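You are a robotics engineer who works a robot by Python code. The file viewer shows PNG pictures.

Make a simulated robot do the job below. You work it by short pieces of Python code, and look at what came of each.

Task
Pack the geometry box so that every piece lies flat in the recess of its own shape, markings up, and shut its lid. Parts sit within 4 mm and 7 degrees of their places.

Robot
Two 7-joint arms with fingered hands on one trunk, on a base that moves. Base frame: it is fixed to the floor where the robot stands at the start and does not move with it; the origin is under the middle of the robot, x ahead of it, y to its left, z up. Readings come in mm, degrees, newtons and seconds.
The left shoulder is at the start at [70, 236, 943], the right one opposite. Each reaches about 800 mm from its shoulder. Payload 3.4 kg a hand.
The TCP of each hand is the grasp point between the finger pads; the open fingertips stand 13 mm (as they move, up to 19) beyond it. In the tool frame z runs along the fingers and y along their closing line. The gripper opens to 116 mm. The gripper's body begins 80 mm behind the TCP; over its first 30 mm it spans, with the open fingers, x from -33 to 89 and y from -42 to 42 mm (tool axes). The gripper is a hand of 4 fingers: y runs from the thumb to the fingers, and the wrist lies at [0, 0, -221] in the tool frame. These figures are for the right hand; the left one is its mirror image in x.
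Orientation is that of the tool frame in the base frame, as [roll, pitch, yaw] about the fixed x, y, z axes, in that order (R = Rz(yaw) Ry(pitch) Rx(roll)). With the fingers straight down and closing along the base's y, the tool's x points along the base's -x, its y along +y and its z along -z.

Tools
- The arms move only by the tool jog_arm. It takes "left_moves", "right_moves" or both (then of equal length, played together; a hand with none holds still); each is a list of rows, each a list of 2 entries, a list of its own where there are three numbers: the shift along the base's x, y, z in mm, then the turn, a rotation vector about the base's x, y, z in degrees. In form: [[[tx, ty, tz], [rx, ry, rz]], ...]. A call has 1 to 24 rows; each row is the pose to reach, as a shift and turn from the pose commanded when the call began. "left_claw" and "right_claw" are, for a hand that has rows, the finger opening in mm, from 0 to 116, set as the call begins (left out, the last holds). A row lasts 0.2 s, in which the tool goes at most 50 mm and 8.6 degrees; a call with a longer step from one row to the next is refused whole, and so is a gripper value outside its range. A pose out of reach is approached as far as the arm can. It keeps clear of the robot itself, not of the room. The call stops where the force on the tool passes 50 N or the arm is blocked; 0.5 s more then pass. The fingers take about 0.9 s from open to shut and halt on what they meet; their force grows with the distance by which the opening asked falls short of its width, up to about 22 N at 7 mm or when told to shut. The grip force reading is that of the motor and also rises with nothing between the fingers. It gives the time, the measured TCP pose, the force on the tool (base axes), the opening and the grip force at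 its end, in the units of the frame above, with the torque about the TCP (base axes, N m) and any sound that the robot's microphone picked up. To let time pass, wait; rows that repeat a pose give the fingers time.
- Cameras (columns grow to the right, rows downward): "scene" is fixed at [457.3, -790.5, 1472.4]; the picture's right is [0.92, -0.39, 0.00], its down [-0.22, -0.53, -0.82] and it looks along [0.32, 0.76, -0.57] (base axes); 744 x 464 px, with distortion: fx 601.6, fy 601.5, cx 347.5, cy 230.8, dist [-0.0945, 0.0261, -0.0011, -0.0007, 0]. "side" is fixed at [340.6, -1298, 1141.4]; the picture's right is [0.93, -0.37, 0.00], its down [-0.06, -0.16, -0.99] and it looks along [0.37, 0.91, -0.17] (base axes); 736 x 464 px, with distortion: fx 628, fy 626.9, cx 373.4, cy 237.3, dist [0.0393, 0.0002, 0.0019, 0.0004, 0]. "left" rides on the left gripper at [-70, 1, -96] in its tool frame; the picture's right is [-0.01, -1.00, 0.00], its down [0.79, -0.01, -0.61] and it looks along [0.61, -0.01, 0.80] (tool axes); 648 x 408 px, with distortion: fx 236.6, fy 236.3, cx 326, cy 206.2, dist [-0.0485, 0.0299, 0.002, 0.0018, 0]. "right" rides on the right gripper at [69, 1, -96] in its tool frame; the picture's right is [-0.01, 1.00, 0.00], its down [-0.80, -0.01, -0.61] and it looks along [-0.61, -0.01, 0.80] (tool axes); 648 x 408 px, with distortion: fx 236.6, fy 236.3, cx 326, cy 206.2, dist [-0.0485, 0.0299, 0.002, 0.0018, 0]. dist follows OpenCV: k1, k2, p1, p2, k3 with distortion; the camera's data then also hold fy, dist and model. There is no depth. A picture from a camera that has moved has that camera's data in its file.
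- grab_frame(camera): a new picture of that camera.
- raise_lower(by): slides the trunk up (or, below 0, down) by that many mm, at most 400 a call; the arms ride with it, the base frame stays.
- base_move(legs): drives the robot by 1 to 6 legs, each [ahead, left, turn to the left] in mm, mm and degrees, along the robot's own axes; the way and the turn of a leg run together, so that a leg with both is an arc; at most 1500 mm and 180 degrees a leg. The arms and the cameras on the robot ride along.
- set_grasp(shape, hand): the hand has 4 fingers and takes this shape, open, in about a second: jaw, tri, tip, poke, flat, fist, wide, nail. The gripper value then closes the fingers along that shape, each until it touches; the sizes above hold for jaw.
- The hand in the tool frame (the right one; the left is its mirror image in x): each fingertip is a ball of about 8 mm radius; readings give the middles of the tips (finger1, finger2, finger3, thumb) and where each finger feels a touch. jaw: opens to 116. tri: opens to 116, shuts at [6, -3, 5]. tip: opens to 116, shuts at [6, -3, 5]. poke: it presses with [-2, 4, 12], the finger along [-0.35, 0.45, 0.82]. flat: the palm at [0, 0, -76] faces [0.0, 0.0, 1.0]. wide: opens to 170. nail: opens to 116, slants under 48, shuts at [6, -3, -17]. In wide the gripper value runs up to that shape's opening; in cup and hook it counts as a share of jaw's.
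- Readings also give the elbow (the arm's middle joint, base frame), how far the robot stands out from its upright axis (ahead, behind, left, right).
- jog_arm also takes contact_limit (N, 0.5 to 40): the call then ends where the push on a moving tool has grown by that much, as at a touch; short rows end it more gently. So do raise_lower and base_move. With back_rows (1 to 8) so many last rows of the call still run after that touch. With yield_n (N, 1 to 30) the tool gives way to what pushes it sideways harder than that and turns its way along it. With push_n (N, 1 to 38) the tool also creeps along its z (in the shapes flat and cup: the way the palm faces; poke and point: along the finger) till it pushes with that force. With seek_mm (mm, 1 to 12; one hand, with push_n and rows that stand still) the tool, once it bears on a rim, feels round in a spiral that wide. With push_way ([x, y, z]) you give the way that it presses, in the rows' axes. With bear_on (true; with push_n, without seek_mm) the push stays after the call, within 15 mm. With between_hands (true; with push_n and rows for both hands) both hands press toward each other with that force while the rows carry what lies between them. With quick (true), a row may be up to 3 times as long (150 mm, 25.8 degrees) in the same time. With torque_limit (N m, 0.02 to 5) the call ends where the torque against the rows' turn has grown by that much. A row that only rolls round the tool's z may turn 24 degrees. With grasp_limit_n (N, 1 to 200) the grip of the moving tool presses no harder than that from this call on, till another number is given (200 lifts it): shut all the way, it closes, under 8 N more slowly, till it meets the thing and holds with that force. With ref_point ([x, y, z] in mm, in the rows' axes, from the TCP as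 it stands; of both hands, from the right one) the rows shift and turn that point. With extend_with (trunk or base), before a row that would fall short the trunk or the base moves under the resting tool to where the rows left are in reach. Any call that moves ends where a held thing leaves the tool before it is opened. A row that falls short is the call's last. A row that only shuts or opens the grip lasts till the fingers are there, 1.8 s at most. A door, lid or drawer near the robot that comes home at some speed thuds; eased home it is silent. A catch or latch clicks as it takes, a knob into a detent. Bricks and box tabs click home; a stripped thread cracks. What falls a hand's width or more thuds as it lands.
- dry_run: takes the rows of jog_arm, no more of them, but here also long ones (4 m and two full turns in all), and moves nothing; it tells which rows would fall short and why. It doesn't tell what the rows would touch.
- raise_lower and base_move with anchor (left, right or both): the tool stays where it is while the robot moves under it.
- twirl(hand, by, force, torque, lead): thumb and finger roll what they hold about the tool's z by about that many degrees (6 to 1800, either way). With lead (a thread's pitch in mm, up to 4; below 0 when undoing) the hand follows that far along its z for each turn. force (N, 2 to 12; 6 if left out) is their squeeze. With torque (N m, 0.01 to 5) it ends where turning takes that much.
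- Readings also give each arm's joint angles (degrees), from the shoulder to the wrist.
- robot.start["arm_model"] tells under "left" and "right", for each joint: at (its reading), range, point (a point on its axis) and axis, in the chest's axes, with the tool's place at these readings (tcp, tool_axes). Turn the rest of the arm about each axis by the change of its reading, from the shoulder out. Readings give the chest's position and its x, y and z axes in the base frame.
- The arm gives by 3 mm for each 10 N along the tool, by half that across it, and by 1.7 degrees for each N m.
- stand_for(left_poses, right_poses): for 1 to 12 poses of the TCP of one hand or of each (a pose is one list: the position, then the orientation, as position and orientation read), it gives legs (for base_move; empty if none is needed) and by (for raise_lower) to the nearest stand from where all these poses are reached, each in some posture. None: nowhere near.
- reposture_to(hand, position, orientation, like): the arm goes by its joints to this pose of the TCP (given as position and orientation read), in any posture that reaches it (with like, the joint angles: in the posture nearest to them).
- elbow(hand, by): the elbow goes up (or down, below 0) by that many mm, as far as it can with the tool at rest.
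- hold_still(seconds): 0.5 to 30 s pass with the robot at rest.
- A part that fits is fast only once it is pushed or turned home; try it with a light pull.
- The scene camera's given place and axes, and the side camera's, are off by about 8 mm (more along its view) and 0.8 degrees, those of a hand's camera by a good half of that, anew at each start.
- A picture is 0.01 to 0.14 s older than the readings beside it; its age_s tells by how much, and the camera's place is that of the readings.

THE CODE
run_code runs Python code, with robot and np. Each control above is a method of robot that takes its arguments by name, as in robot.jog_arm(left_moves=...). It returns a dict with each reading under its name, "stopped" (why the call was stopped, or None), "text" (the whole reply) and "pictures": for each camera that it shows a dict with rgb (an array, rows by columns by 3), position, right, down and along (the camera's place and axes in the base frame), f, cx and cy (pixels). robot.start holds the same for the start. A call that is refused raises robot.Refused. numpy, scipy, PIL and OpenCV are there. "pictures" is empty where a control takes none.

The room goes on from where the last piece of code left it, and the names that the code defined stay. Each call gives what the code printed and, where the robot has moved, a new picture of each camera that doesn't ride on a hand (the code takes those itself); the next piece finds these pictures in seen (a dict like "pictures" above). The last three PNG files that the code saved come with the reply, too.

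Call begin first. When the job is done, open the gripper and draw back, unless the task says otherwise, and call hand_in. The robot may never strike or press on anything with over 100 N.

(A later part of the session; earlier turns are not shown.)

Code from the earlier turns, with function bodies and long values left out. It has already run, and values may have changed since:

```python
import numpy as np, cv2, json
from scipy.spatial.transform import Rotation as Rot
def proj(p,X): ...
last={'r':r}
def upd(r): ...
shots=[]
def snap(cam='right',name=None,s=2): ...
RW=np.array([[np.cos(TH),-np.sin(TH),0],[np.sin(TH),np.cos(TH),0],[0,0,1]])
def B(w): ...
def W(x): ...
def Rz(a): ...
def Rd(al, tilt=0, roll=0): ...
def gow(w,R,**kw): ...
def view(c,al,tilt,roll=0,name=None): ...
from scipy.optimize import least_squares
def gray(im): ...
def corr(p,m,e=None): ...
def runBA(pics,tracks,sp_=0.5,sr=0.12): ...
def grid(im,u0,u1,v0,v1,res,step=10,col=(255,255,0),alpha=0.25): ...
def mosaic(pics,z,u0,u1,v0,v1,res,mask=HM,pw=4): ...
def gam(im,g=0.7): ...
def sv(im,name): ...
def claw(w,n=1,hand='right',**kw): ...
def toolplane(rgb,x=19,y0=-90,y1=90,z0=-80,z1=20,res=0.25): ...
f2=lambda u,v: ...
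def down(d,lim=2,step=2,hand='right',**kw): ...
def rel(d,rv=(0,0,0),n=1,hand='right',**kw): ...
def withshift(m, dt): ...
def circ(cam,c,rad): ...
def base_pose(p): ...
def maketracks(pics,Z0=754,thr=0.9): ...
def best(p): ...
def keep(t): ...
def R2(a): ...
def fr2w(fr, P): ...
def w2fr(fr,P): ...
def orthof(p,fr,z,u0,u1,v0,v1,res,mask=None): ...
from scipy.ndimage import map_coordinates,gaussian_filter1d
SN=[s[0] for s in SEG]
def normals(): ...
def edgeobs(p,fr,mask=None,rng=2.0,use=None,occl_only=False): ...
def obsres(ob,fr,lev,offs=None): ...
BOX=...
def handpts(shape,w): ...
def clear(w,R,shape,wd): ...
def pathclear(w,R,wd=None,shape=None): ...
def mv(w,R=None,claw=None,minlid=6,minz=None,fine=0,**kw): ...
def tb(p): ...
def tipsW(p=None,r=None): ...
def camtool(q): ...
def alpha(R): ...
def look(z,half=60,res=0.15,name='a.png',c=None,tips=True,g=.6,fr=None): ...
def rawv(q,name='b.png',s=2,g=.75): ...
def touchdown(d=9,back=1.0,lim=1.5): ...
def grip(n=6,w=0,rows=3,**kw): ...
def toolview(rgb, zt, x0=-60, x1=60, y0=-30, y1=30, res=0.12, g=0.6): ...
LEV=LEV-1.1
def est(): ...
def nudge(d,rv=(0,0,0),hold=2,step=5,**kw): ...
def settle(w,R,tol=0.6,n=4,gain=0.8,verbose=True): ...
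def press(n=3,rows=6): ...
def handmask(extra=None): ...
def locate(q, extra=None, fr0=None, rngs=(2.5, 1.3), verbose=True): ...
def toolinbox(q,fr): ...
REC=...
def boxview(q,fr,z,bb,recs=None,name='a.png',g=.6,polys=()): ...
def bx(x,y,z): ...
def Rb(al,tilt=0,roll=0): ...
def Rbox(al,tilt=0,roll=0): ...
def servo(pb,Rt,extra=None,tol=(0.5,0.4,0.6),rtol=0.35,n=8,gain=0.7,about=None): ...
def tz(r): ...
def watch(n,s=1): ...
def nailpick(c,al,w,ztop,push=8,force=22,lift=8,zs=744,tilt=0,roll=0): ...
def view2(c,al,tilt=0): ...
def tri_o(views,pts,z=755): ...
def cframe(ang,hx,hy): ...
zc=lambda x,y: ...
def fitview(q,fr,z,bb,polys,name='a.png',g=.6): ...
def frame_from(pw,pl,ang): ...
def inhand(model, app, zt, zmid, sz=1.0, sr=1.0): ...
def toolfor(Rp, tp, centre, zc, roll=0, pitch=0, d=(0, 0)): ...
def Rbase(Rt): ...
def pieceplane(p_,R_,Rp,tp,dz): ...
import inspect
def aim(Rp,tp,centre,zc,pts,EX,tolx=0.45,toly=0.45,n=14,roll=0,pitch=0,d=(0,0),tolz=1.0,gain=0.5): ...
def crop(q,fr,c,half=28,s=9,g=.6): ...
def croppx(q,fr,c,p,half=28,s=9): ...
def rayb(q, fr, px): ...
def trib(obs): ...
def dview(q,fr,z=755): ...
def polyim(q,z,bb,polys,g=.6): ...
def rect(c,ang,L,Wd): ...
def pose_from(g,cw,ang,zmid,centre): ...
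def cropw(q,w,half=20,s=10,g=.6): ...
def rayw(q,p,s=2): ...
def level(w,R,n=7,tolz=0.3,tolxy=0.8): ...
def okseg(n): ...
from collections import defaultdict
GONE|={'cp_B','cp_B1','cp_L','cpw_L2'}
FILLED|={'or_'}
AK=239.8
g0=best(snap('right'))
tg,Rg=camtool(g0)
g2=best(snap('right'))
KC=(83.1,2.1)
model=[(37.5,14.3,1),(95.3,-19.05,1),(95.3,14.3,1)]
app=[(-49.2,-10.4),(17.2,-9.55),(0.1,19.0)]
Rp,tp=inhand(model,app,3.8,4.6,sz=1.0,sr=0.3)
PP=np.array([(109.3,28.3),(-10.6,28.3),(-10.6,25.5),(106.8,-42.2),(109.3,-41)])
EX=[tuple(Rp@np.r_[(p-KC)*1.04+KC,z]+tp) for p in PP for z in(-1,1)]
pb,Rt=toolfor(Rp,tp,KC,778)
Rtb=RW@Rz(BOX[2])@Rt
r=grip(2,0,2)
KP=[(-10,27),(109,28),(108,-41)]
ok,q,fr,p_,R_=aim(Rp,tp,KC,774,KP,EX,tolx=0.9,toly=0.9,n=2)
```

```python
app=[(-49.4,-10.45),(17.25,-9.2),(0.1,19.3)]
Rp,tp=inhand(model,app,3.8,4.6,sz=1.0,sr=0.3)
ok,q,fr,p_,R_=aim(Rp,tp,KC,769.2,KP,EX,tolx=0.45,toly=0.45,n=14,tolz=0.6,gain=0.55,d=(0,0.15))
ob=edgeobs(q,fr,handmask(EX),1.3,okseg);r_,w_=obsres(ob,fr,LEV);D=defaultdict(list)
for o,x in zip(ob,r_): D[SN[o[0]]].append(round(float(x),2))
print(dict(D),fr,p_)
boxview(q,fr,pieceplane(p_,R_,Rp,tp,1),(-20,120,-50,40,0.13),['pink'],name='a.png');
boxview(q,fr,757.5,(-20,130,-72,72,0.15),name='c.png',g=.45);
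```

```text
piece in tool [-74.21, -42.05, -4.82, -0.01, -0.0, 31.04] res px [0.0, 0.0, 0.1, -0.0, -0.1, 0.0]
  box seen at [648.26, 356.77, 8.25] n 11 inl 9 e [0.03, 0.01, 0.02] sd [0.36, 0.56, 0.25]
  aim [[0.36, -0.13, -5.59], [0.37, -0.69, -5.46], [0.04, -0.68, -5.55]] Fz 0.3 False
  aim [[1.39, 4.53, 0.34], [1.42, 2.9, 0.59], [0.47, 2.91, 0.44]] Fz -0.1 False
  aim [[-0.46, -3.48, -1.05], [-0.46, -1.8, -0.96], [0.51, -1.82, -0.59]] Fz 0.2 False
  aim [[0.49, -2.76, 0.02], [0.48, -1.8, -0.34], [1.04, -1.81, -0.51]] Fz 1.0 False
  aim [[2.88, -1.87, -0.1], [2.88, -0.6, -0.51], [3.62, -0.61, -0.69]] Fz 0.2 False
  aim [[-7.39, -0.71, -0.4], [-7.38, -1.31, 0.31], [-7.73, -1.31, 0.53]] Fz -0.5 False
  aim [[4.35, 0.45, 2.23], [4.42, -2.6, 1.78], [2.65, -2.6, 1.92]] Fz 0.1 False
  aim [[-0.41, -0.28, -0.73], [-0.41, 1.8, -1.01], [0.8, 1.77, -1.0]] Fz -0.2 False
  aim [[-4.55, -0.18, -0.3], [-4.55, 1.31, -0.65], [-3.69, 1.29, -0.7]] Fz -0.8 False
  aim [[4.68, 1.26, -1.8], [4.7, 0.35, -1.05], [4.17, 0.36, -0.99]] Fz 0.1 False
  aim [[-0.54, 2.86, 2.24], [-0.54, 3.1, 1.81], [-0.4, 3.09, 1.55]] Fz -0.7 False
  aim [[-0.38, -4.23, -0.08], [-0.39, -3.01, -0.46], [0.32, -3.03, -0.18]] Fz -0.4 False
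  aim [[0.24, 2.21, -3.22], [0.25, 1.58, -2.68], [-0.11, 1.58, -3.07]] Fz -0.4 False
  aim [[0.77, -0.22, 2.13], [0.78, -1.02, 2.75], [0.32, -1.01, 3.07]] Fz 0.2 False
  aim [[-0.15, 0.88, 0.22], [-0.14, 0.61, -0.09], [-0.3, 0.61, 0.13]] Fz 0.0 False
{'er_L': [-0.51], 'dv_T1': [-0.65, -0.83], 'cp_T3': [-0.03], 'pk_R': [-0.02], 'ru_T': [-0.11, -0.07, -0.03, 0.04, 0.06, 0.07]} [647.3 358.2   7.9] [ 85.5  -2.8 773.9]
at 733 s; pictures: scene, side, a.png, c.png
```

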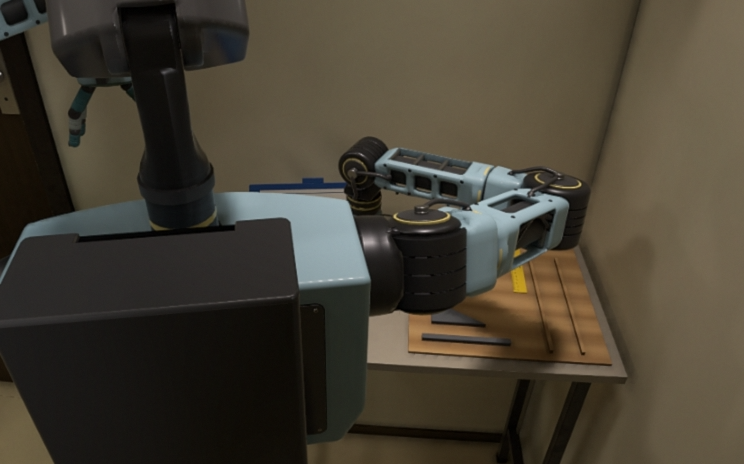

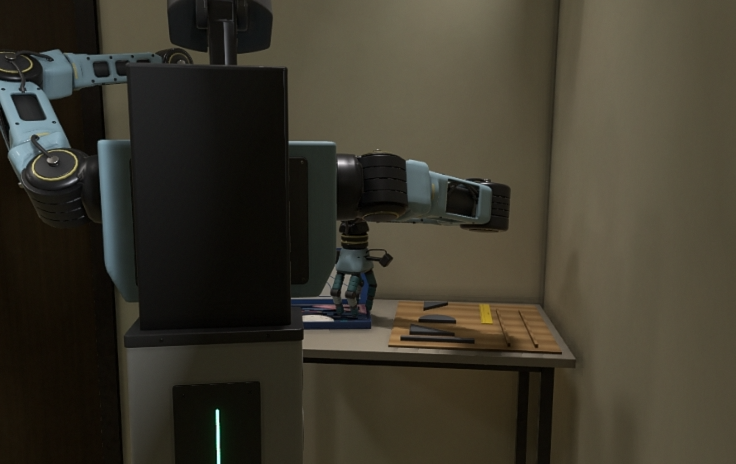

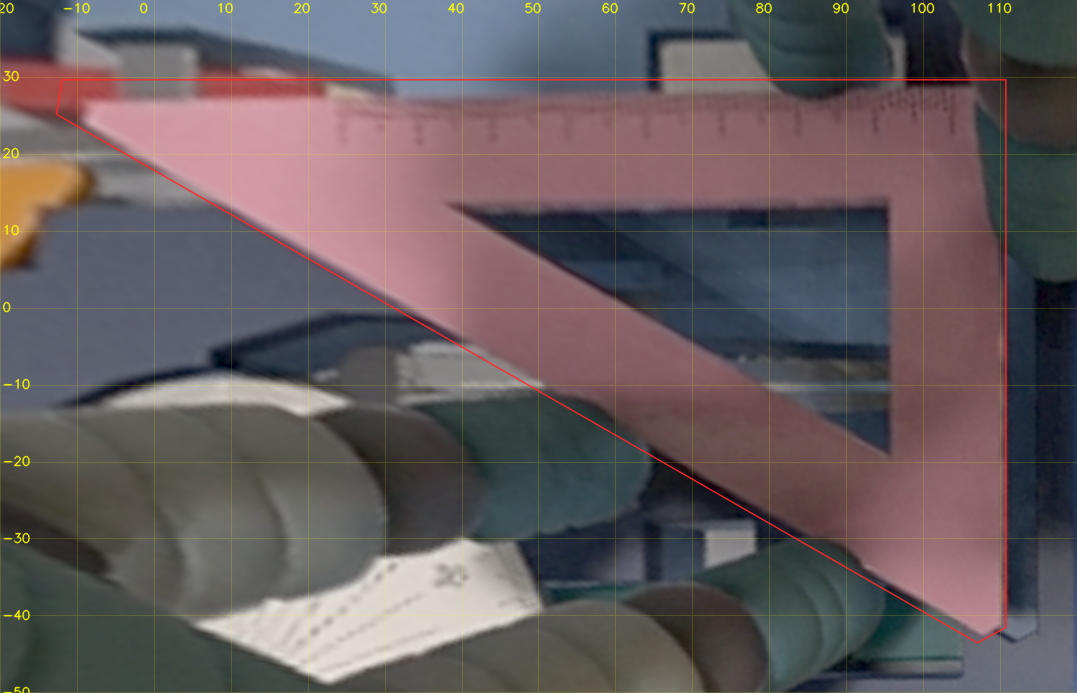

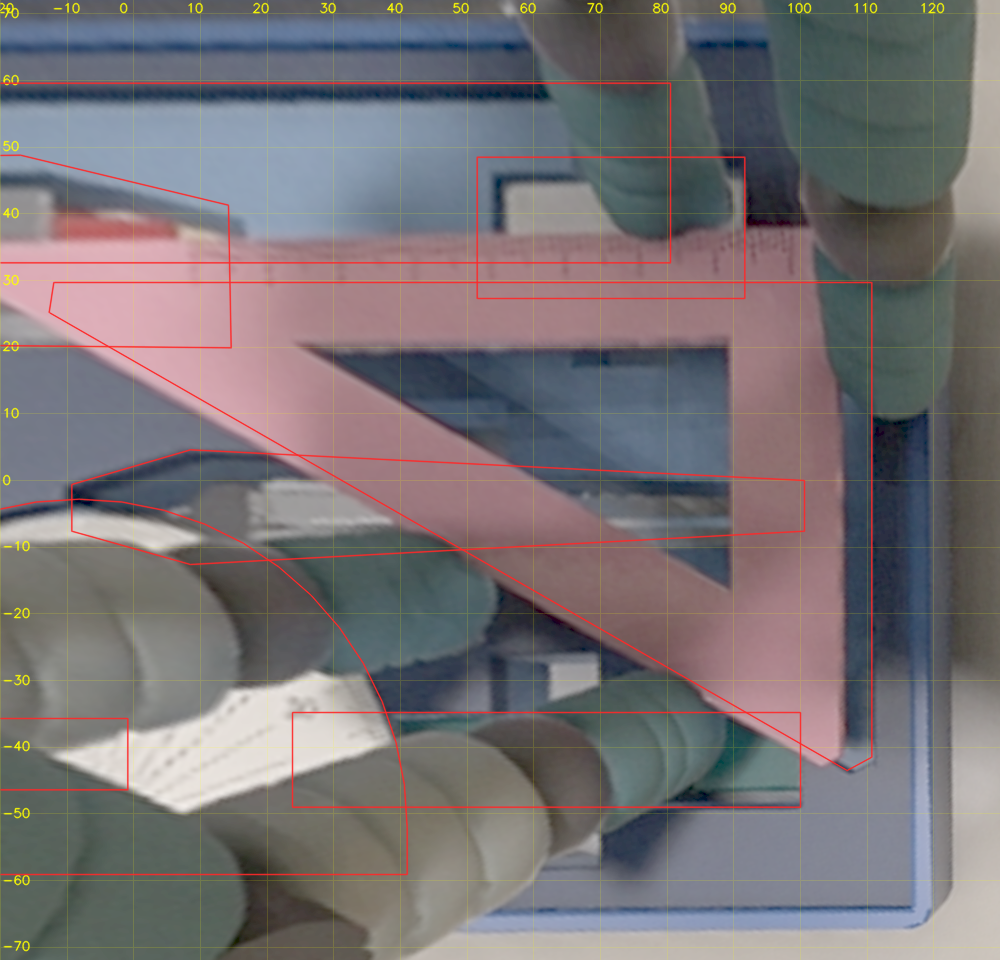

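```python
from scipy.ndimage import gaussian_filter
def prep(q,s): 
    L=np.log(q['rgb'].astype(np.float32)+15);return np.stack([gaussian_filter(L[...,c],s)-gaussian_filter(L[...,c],s*4) for c in range(3)],-1)
def samp(I,px): return np.stack([map_coordinates(I[...,c],[px[:,1],px[:,0]],order=1,mode='nearest') for c in range(3)],1)
def mkref(q,fr,EX,z=757.0,rmax=1.5):
    m=cv2.erode(handmask(EX).astype(np.uint8),np.ones((13,13),np.uint8))
    X,Y=np.meshgrid(np.arange(-121,121,.6),np.arange(-68,67,.6));P=np.c_[X.ravel(),Y.ravel(),np.full(X.size,z)]
    cb=w2fr(fr,W(q['position']));P=P[np.linalg.norm(P[:,:2]-cb[:2],axis=1)<rmax*(cb[2]-z)]
    px=proj(q,B(fr2w(fr,P)));ok=(px.min(1)>8)&(px[:,0]<639)&(px[:,1]<399);P=P[ok];px=px[ok]
    ok=m[px[:,1].round().astype(int),px[:,0].round().astype(int)]>0;P=P[ok];px=px[ok]
    I=prep(q,1.0);G=np.abs(np.gradient(I,axis=0))+np.abs(np.gradient(I,axis=1));g=samp(G,px).sum(1);i=np.argsort(-g)[:2500];P=P[i];px=px[i]
    return dict(P=P,v={s:samp(prep(q,s),px) for s in(2.5,1.0)},px=px)
def track(q,EX,ref):
    m=cv2.erode(handmask(EX).astype(np.uint8),np.ones((9,9),np.uint8));x=np.r_[BOX,0.]
    def px_(x,P): return proj(q,B(fr2w(x[:3],P)-[0,0,x[3]]))
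    for s in(2.5,1.0):
        I=prep(q,s);p0=px_(x,ref['P']);ok=(p0.min(1)>3)&(p0[:,0]<644)&(p0[:,1]<404);ok[ok]=m[p0[ok,1].round().astype(int),p0[ok,0].round().astype(int)]>0
        P=ref['P'][ok];v=ref['v'][s][ok]
        f=lambda x:np.r_[((samp(I,px_(x,P))-v)/0.04).ravel(),x[3]/0.2]
        so=least_squares(f,x,loss='soft_l1',diff_step=None,x_scale=[1,1,.5,1],jac=lambda x:np.stack([(f(x+d)-f(x-d))/(2*d.sum()) for d in np.diag([.1,.1,.05,.1])],1));x=so.x
    q2=dict(q);q2['position']=q['position']+[0,0,x[3]];return q2,x[:3],(int(ok.sum()),round(float(np.sqrt(np.mean(so.fun**2))),2),round(float(x[3]),2))
REF=mkref(q,fr,EX);print(len(REF['P']),REF['P'][:,:2].min(0),REF['P'][:,:2].max(0))
locate_edges=locate
def locate(q,extra=None,verbose=True,**kw):
    if REF is None: return locate_edges(q,extra,verbose=verbose,**kw)
    q2,fr,inf=track(q,extra,REF)
    if verbose: print('  tracked',fr.round(2).tolist(),inf)
    return q2,fr
for s_ in shots[-16:]:
    q_=best(s_);q2,f2,inf=track(q_,EX,REF);print(f2.round(2),inf,toolinbox(q2,f2)[0])
```

```text
2500 [-11.2 -68. ] [120.8  66.4]
[648.  358.1   7.9] (2392, 0.68, 1.38) [ 85.1  -2.4 780.9]
[648.  358.1   7.9] (2393, 0.66, 1.37) [ 85.1  -2.4 780.9]
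[647.1 357.4   8. ] (2485, 0.55, 1.49) [ 84.7  -3.5 775. ]
[647.9 357.9   7.8] (2387, 0.59, 0.53) [ 85.3  -0.2 775.3]
[648.  357.2   8. ] (2441, 0.81, 0.69) [ 84.5  -0.5 775. ]
[647.7 357.2   8.1] (2496, 0.6, 0.92) [ 85.8  -1.7 775.4]
[647.7 357.7   7.9] (2447, 0.72, 1.55) [ 89.1  -1.8 775.2]
[648.5 358.2   8. ] (2470, 0.71, 2.27) [ 82.4  -2.3 774.1]
[647.5 358.1   8. ] (2459, 0.6, 1.89) [ 85.7  -4.9 776.7]
[648.  359.    7.9] (2490, 0.55, 1.43) [ 85.9  -3.9 776. ]
[648.1 357.9   8. ] (2310, 0.64, 1.23) [ 81.   -3.2 775.6]
[647.9 358.1   8. ] (2500, 0.58, 1.31) [ 86.1  -3.5 773.5]
[647.5 358.3   7.9] (2386, 0.71, 1.39) [ 85.4   0.2 775.7]
[647.1 358.9   8. ] (2497, 0.64, 1.26) [ 85.   -2.9 776.2]
[648.1 357.9   8. ] (2500, 0.52, 1.61) [ 85.2  -2.6 772.6]
[647.4 358.1   7.9] (2500, 0.08, 1.28) [ 85.5  -2.7 774. ]
at 733 s; pictures: none, as the robot has not moved
```

```python
ok,q,fr,p_,R_=aim(Rp,tp,KC,769.1,KP,EX,tolx=0.4,toly=0.45,n=16,tolz=0.7,gain=0.55,d=(-0.05,0.1))
print(tz(last['r']),p_,fr)
bb=(-20,120,-50,40,0.15)
c=boxview(q,fr,pieceplane(p_,R_,Rp,tp,1),bb,['pink'],name=None)
if ok:
    r=claw(62,3,grasp_limit_n=200);print(r['right_ft_force'],r.get('right_touch'),r['right_gripper_width'])
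    t,R,q=est();q,fr=locate(q,[tuple(np.array(x)+[0,0,z]) for x in EX for z in(0,14)])
a=boxview(q,fr,756.2,bb,['pink'],name=None);sv(np.vstack([c,a]),'a.png');rawv(q)
```

```text
tracked [647.36, 358.14, 7.92] (2500, 0.21, 1.28)
  aim [[-0.2, 0.81, 0.12], [-0.2, 0.53, -0.22], [-0.36, 0.54, -0.04]] Fz 0.0 False
  aim [[-0.23, 0.83, 0.16], [-0.22, 0.55, -0.18], [-0.39, 0.55, -0.0]] Fz 0.5 False
  aim [[0.06, 0.17, -0.27], [0.06, -0.05, -0.79], [-0.07, -0.05, -0.65]] Fz -0.1 True
[(22.9, 4.1), (23.5, 4.7), (-27.0, 4.0), (-25.2, 4.5)] [ 85.2  -2.1 774.5] [647.9 358.3   8. ]
[0.1, 0.6, 0.8] None 62.6
  tracked [647.89, 358.35, 7.96] (2432, 0.56, 1.14)
at 737 s; pictures: scene, side, a.png, b.png
```

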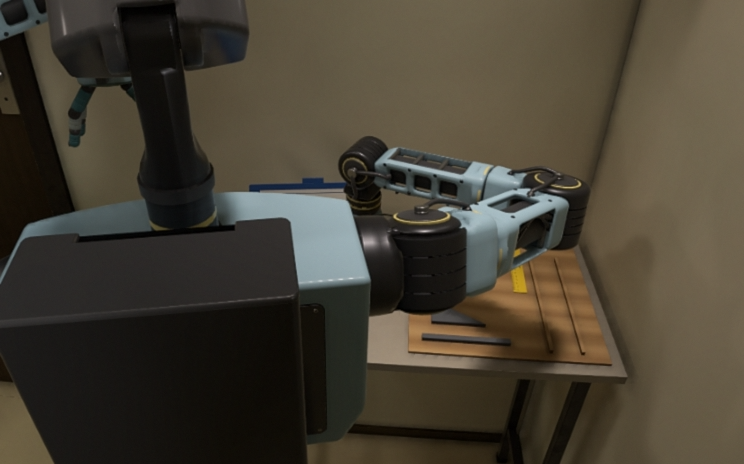

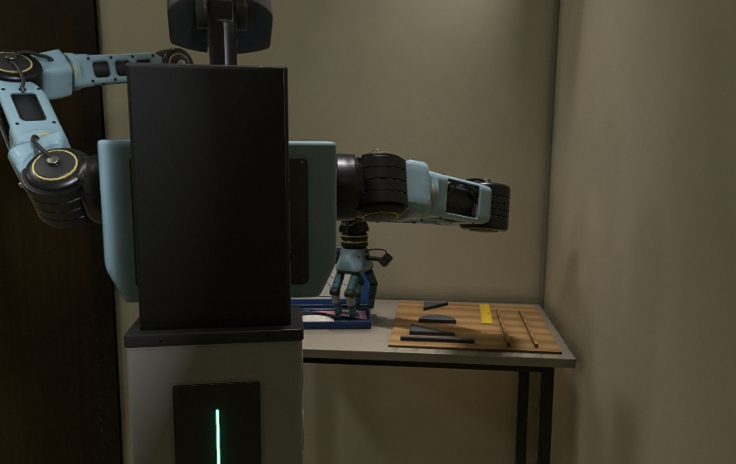

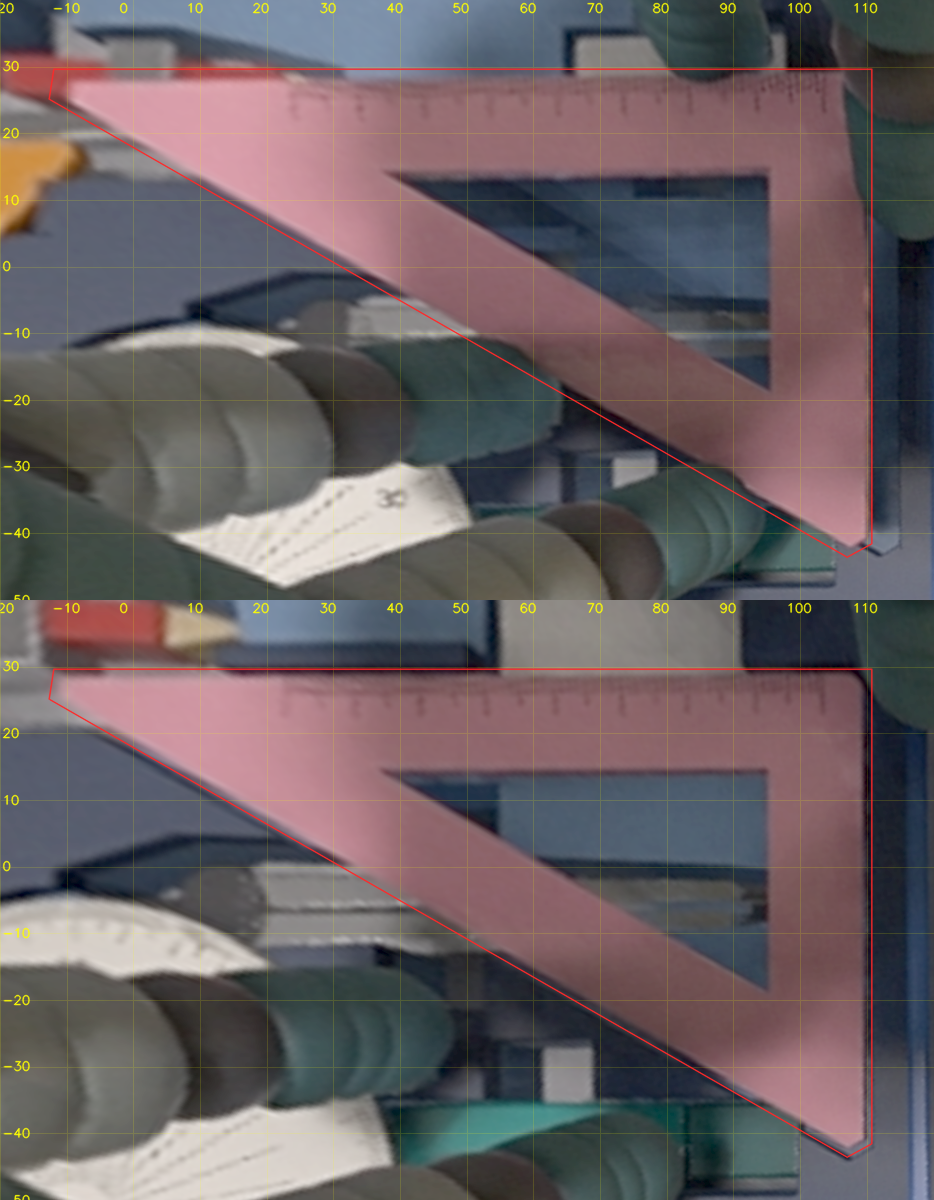

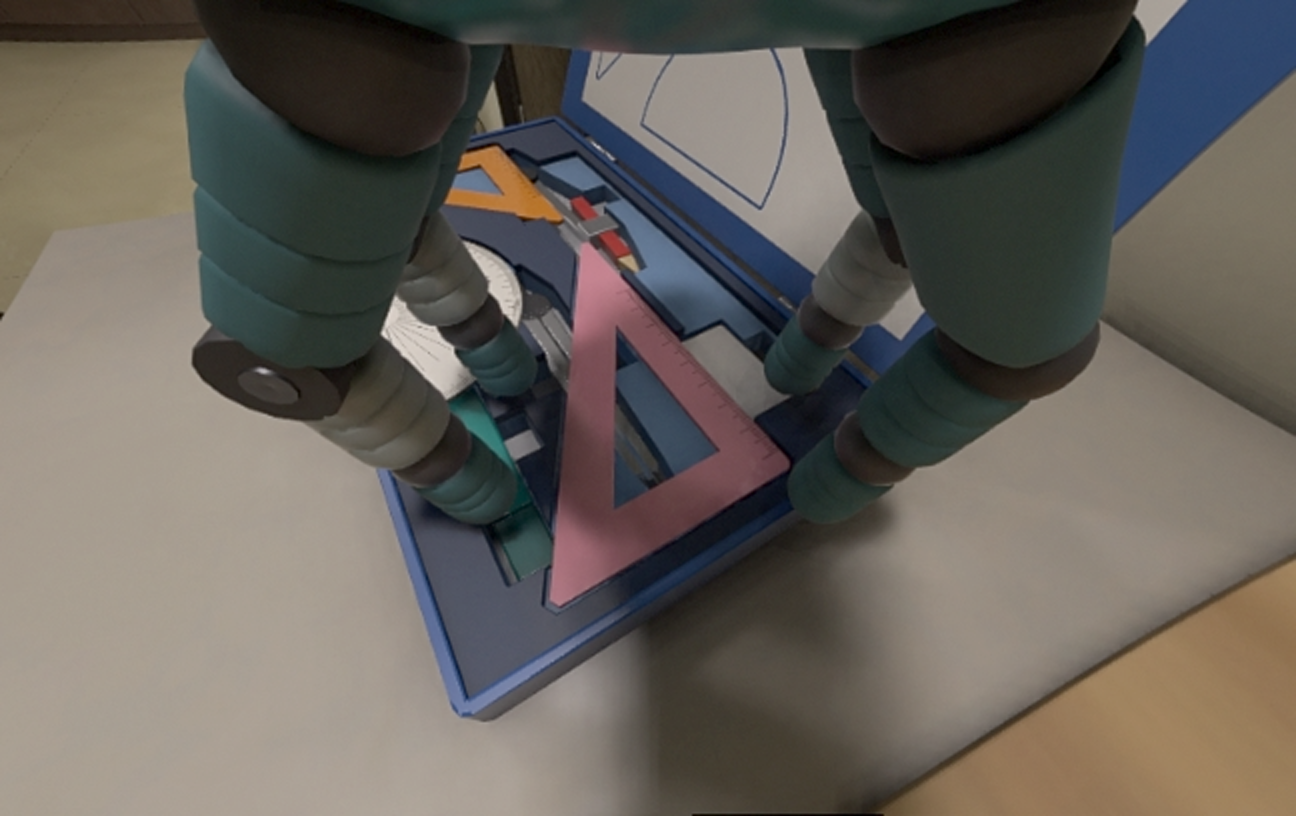

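```python
REF=None
GONE|={'dv_T','dv_B','dv_R','dvw_T','dvw_L','dvw_R','er_B','er_B2','erw_B','erw_L','erw_R','cp_R','cp_B3'};FILLED|={'pk_'}
r=rel((0,-4,15),n=2,grasp_limit_n=4)
VV=[]
for x in (60,-65):
    r=mv(fr2w(BOX,np.array([x,-5,792.])),Rb(0),step=15,rstep=7,claw=100);upd(robot.hold_still(seconds=.5))
    t,R,q=est();VV.append(locate(q))
rawv(VV[0][0],'a.png');rawv(VV[1][0],'b.png')
for roll in (10,14,18,22):
    s,c=np.sin(np.radians(roll)),np.cos(np.radians(roll));zc=757.8+9.6*c+18*s
    pbx=np.array([0,46.1-4.6*s,zc+4.6*c]);print(roll,pbx,[np.round(clear(fr2w(BOX,pbx),Rb(90,0,roll),'jaw',w),1).tolist() for w in(21,27)])
```

```text
rel: None [733.2 363.1 787.9] F [0.5, -0.1, -0.7] w 62.6 g 0.0 
at [708.2 360.5 791.4] err [ 0.3 -0.8 -0.6] rot [-0.1 -0.  -0.2] clr [ 15. 141. 775.] elb u 987 q7 153 F [-0.5, 0.3, 0.2] w 99.8
  box seen at [648.1, 357.11, 7.93] n 43 inl 32 e [0.33, 0.03, 0.08] sd [0.28, 0.21, 0.08]
at [583.1 344.9 793.7] err [-1.   1.4  1.7] rot [-0.1 -0.  -0.2] clr [ 53. 147. 778.] elb u 883 q7 166 F [-0.1, -0.5, -0.9] w 99.8
  box seen at [647.64, 358.07, 8.37] n 17 inl 17 e [1.84, -0.5, -0.01] sd [0.28, 0.58, 0.11]
10 [  0.   45.3 774.9] [[1.0, 122.9, 758.8], [-1.6, 121.1, 758.2]]
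14 [  0.   45.  775.9] [[2.1, 126.7, 758.6], [-0.3, 124.9, 757.9]]
18 [  0.   44.7 776.9] [[3.3, 130.6, 758.4], [1.0, 128.9, 757.4]]
22 [  0.   44.4 777.7] [[4.5, 134.7, 758.1], [2.4, 133.0, 757.0]]
at 744 s; pictures: scene, side, a.png, b.png
```

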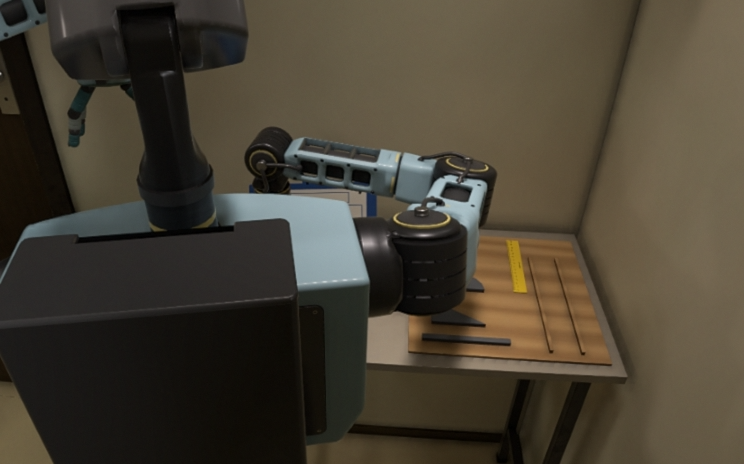

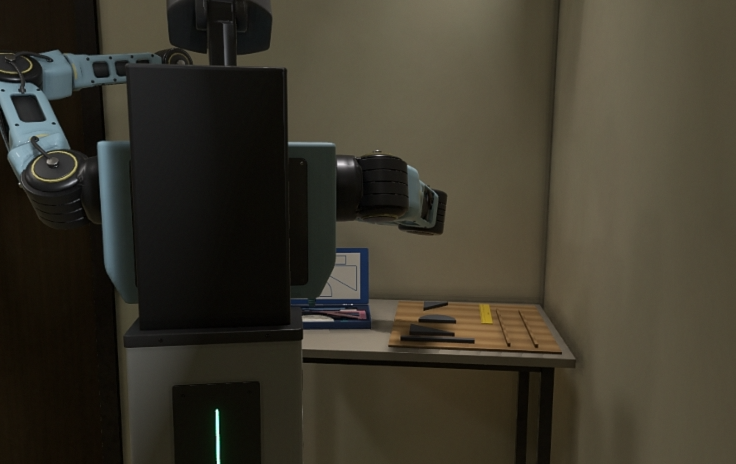

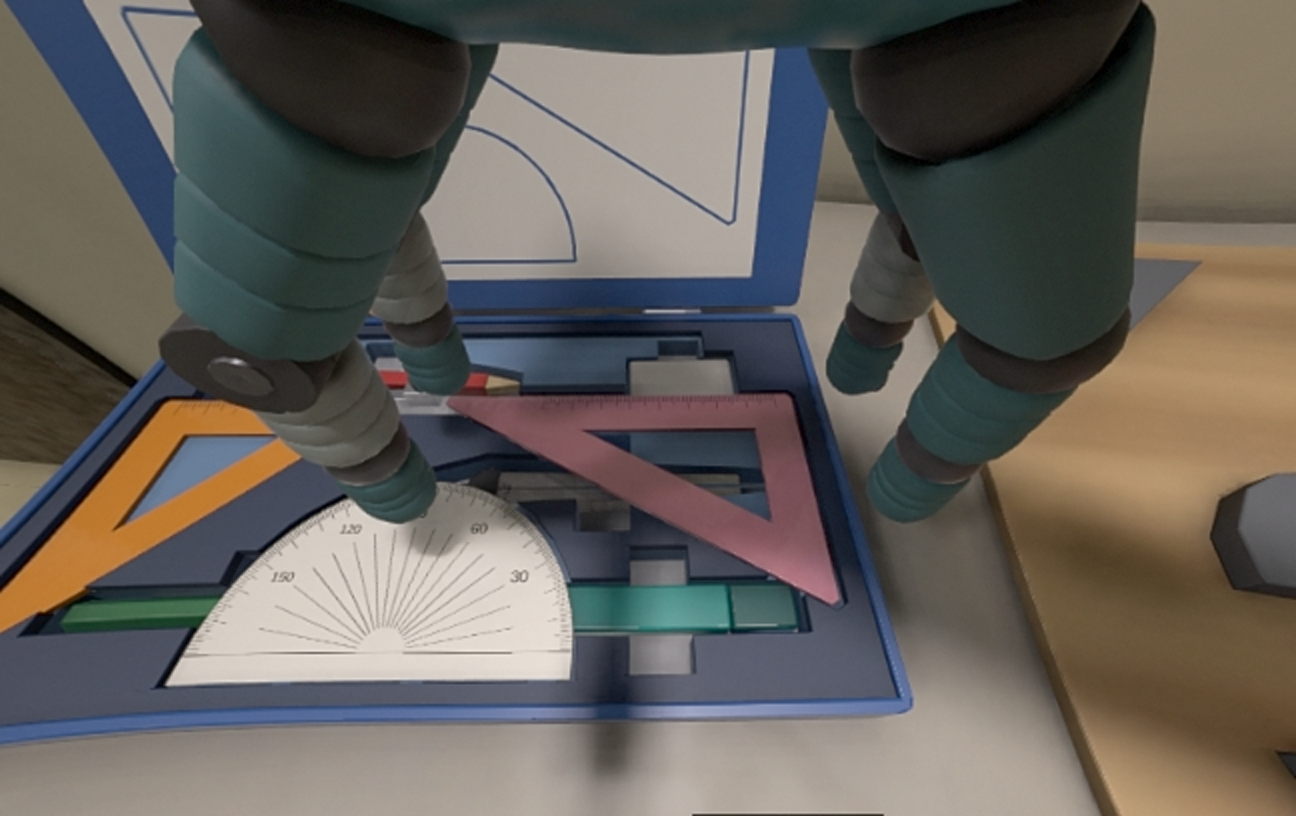

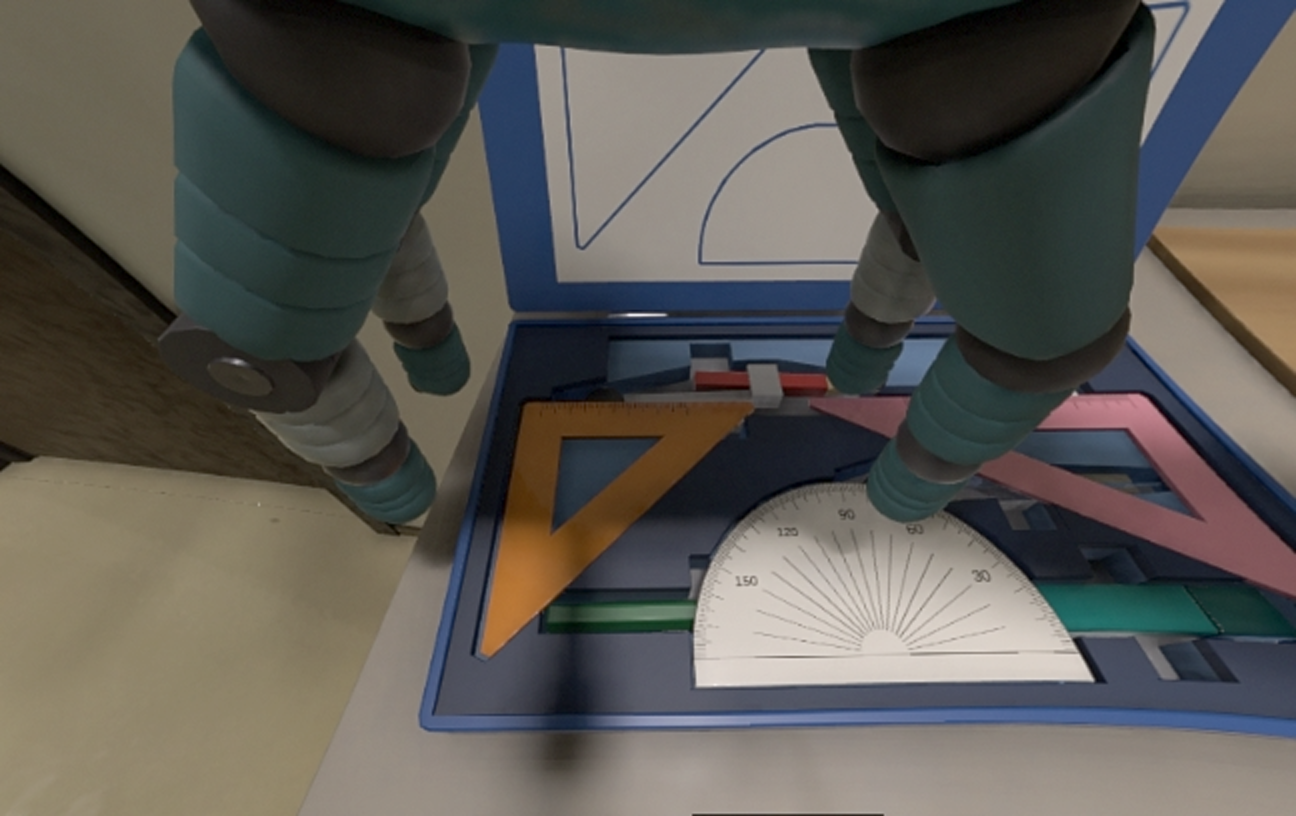

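```python
RR=18
r=mv(fr2w(BOX,np.array([-10,-10,800.])),Rb(45),step=15,rstep=7,claw=27)
r=mv(fr2w(BOX,np.array([0,15,792.])),Rb(90,0,RR),step=10,rstep=6)
r=mv(fr2w(BOX,np.array([-0.5,36,780.])),Rb(90,0,RR),step=6,minlid=4);upd(robot.hold_still(seconds=.5))
t,R,q=est();q,fr=locate(q);print(toolinbox(q,fr)[0]);rawv(q)
boxview(q,fr,757.5,(-90,95,-20,75,0.17),name='a.png',g=.5);
```

```text
at [638.7 347.8 801.8] err [-0.7  1.5  1.8] rot [0.1 0.4 0.4] clr [ 28. 161. 779.] elb u 935 q7 116 F [-0.2, 0.5, 0.4] w 26.9
at [647.3 373.1 791.1] err [ 1.7  0.5 -0.9] rot [-0.2  0.1 -0.5] clr [ 34. 158. 773.] elb u 958 q7 80 F [-0.4, -0.2, -0.1] w 26.9
at [640.9 393.5 780.3] err [-1.3  0.3  0.3] rot [0.1 0.1 0.1] clr [ 10. 138. 761.] elb u 951 q7 77 F [0.0, 0.4, -1.4] w 26.9
  box seen at [647.09, 361.17, 8.03] n 6 inl 6 e [0.2, 0.0, 0.04] sd [0.22, 0.36, 0.27]
[ -0.5  32.2 780.5]
at 750 s; pictures: scene, side, b.png, a.png
```

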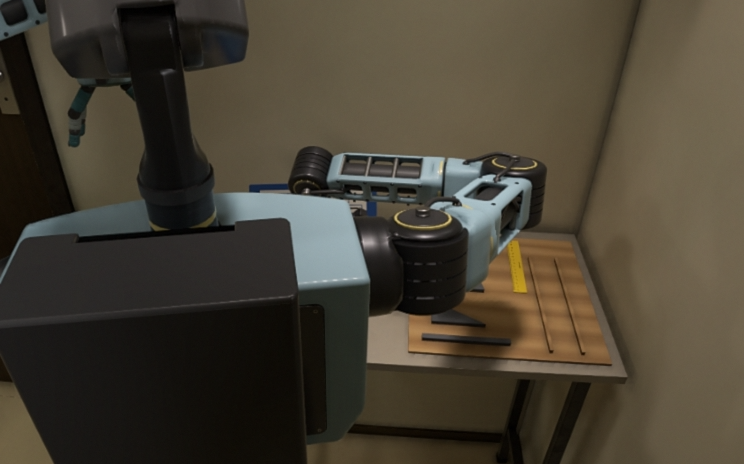

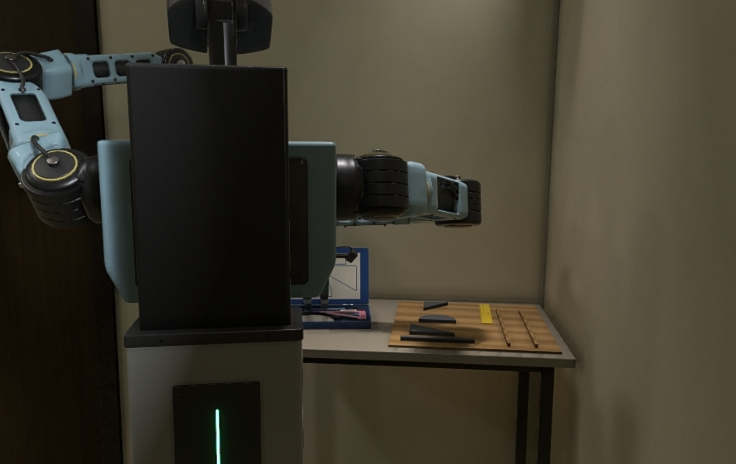

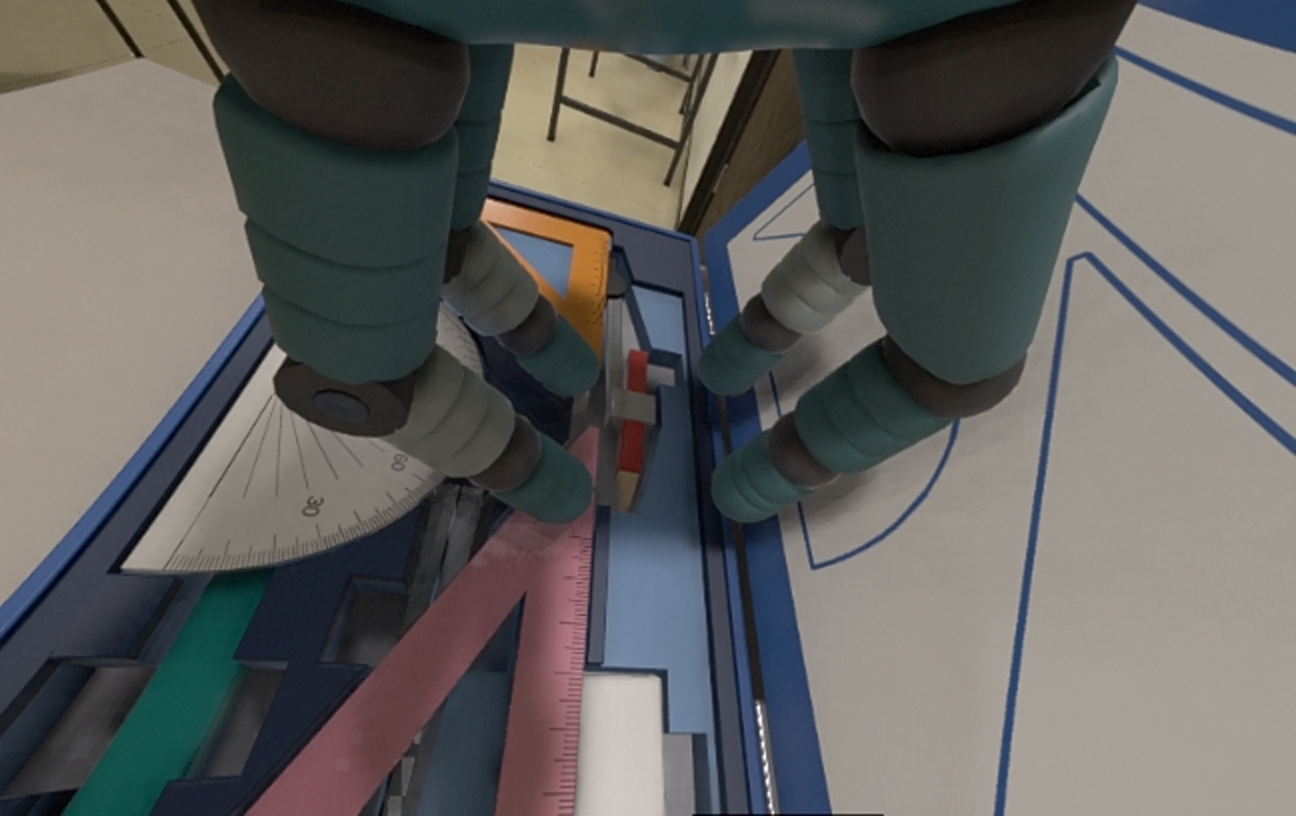

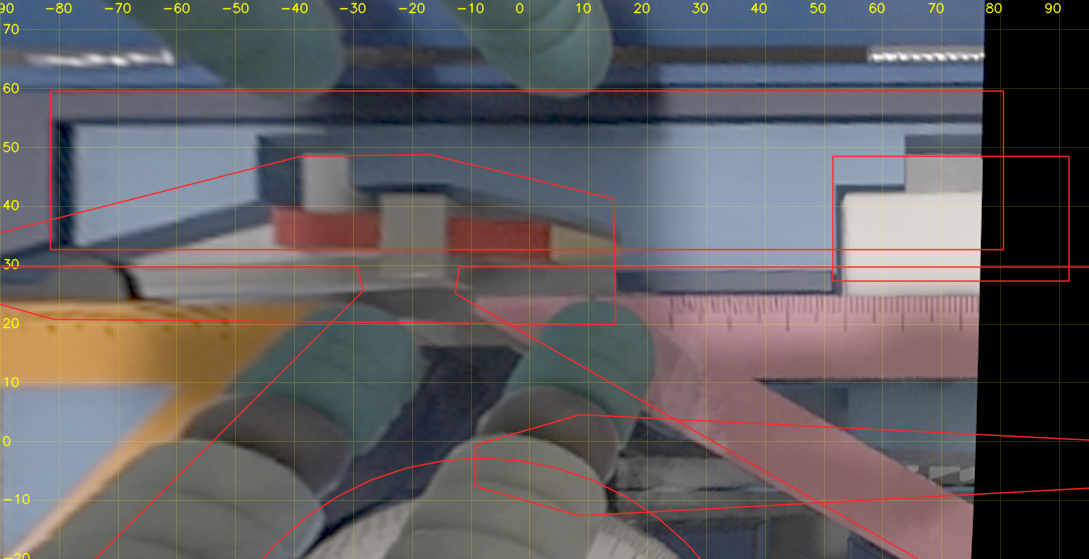

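```python
_s=inspect.getsource(locate_edges).replace("def locate(","def locate_edges(").replace("(x[:3]-fr)/[5,5,2]","(x[:3]-np.array(BOX))/[.5,.5,.2]").replace("rngs=(2.5,1.3)","rngs=(1.5,1.0)")
exec(_s)
t,R,q0=est();q,fr=locate(q0);print(toolinbox(q,fr)[0])
a=boxview(q0,BOX,757.5,(-90,95,15,75,0.17),['ruler','eraser'],name=None,g=.5);b=boxview(q,fr,757.5,(-90,95,15,75,0.17),['ruler','eraser'],name=None,g=.5);c=boxview(q,fr,754.1,(-90,95,15,75,0.17),['ruler','eraser'],name=None,g=.5);sv(np.vstack([a,b,c]),'a.png')
```

```text
box seen at [647.66, 357.67, 8.14] n 5 inl 5 e [0.29, 0.01, 0.03] sd [0.22, 0.5, 0.17]
[ -0.4  35.8 780.6]
at 750 s; pictures: a.png
```

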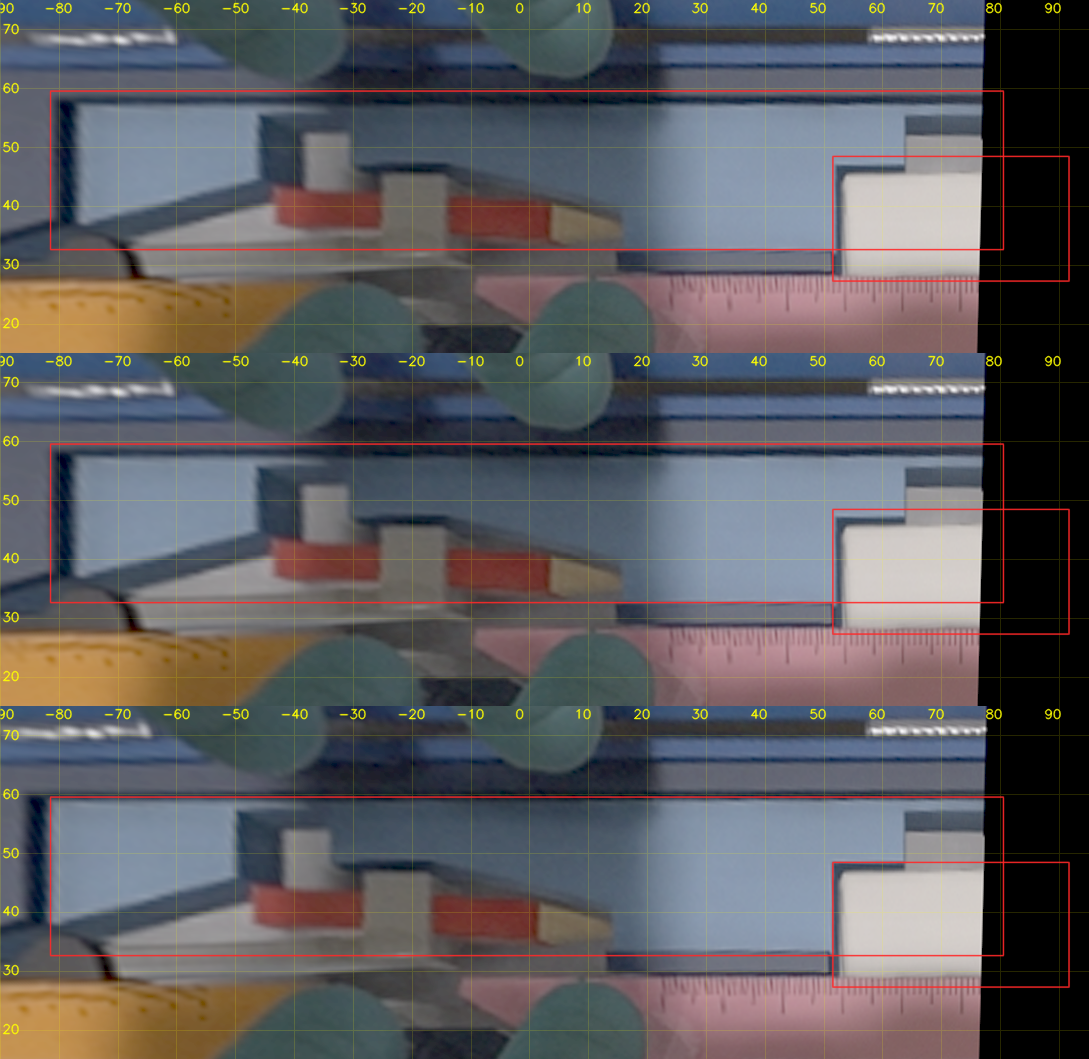

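```python
REC['ruler']=[(-81.1,32.55),(80.5,32.55),(80.5,59.0),(-81.1,59.0)]
for tgt in [(10,39,778),(10,42,777.3),(10,43.5,777.2),(10,44.4,777.2),(10,44.4,777.2)]:
    t,R,q0=est();p_,R_=toolinbox(q0,BOX);e=np.array(tgt)-p_;er=Rot.from_matrix(Rbox(90,0,RR)@R_.T).as_rotvec(degrees=True)
    r=nudge(Rz(BOX[2])@e*(.9 if np.linalg.norm(e)>2.5 else .6),Rz(BOX[2])@er*.6,step=2,contact_limit=2)
    t,R,q0=est();print(toolinbox(q0,BOX)[0],r['stopped'],r['right_ft_force'],r.get('right_touch'))
    if r.get('right_touch') or r['stopped']: break
q,fr=locate(q0);print(toolinbox(q,fr)[0]);rawv(q)
a=boxview(q,fr,757.5,(-90,95,15,75,0.17),['ruler','eraser'],name=None,g=.5);c=boxview(q,fr,754.1,(-90,95,15,75,0.17),['ruler','eraser'],name=None,g=.5);sv(np.vstack([a,c]),'a.png')
```

```text
[  9.4  39.  778.2] None [0.1, -0.1, 0.0] None
[  9.6  42.3 778.2] None [-0.6, 1.3, 0.7] None
[ 10.1  43.5 777.4] None [0.2, 0.0, -0.5] None
[ 10.   45.  777.9] None [-0.1, 0.0, 0.0] None
[ 10.3  43.4 777.1] None [0.0, -0.1, -0.5] None
  box seen at [648.34, 357.33, 8.16] n 15 inl 15 e [0.09, 0.01, 0.02] sd [0.2, 0.21, 0.06]
[  9.8  43.8 777.2]
at 755 s; pictures: scene, side, b.png, a.png
```

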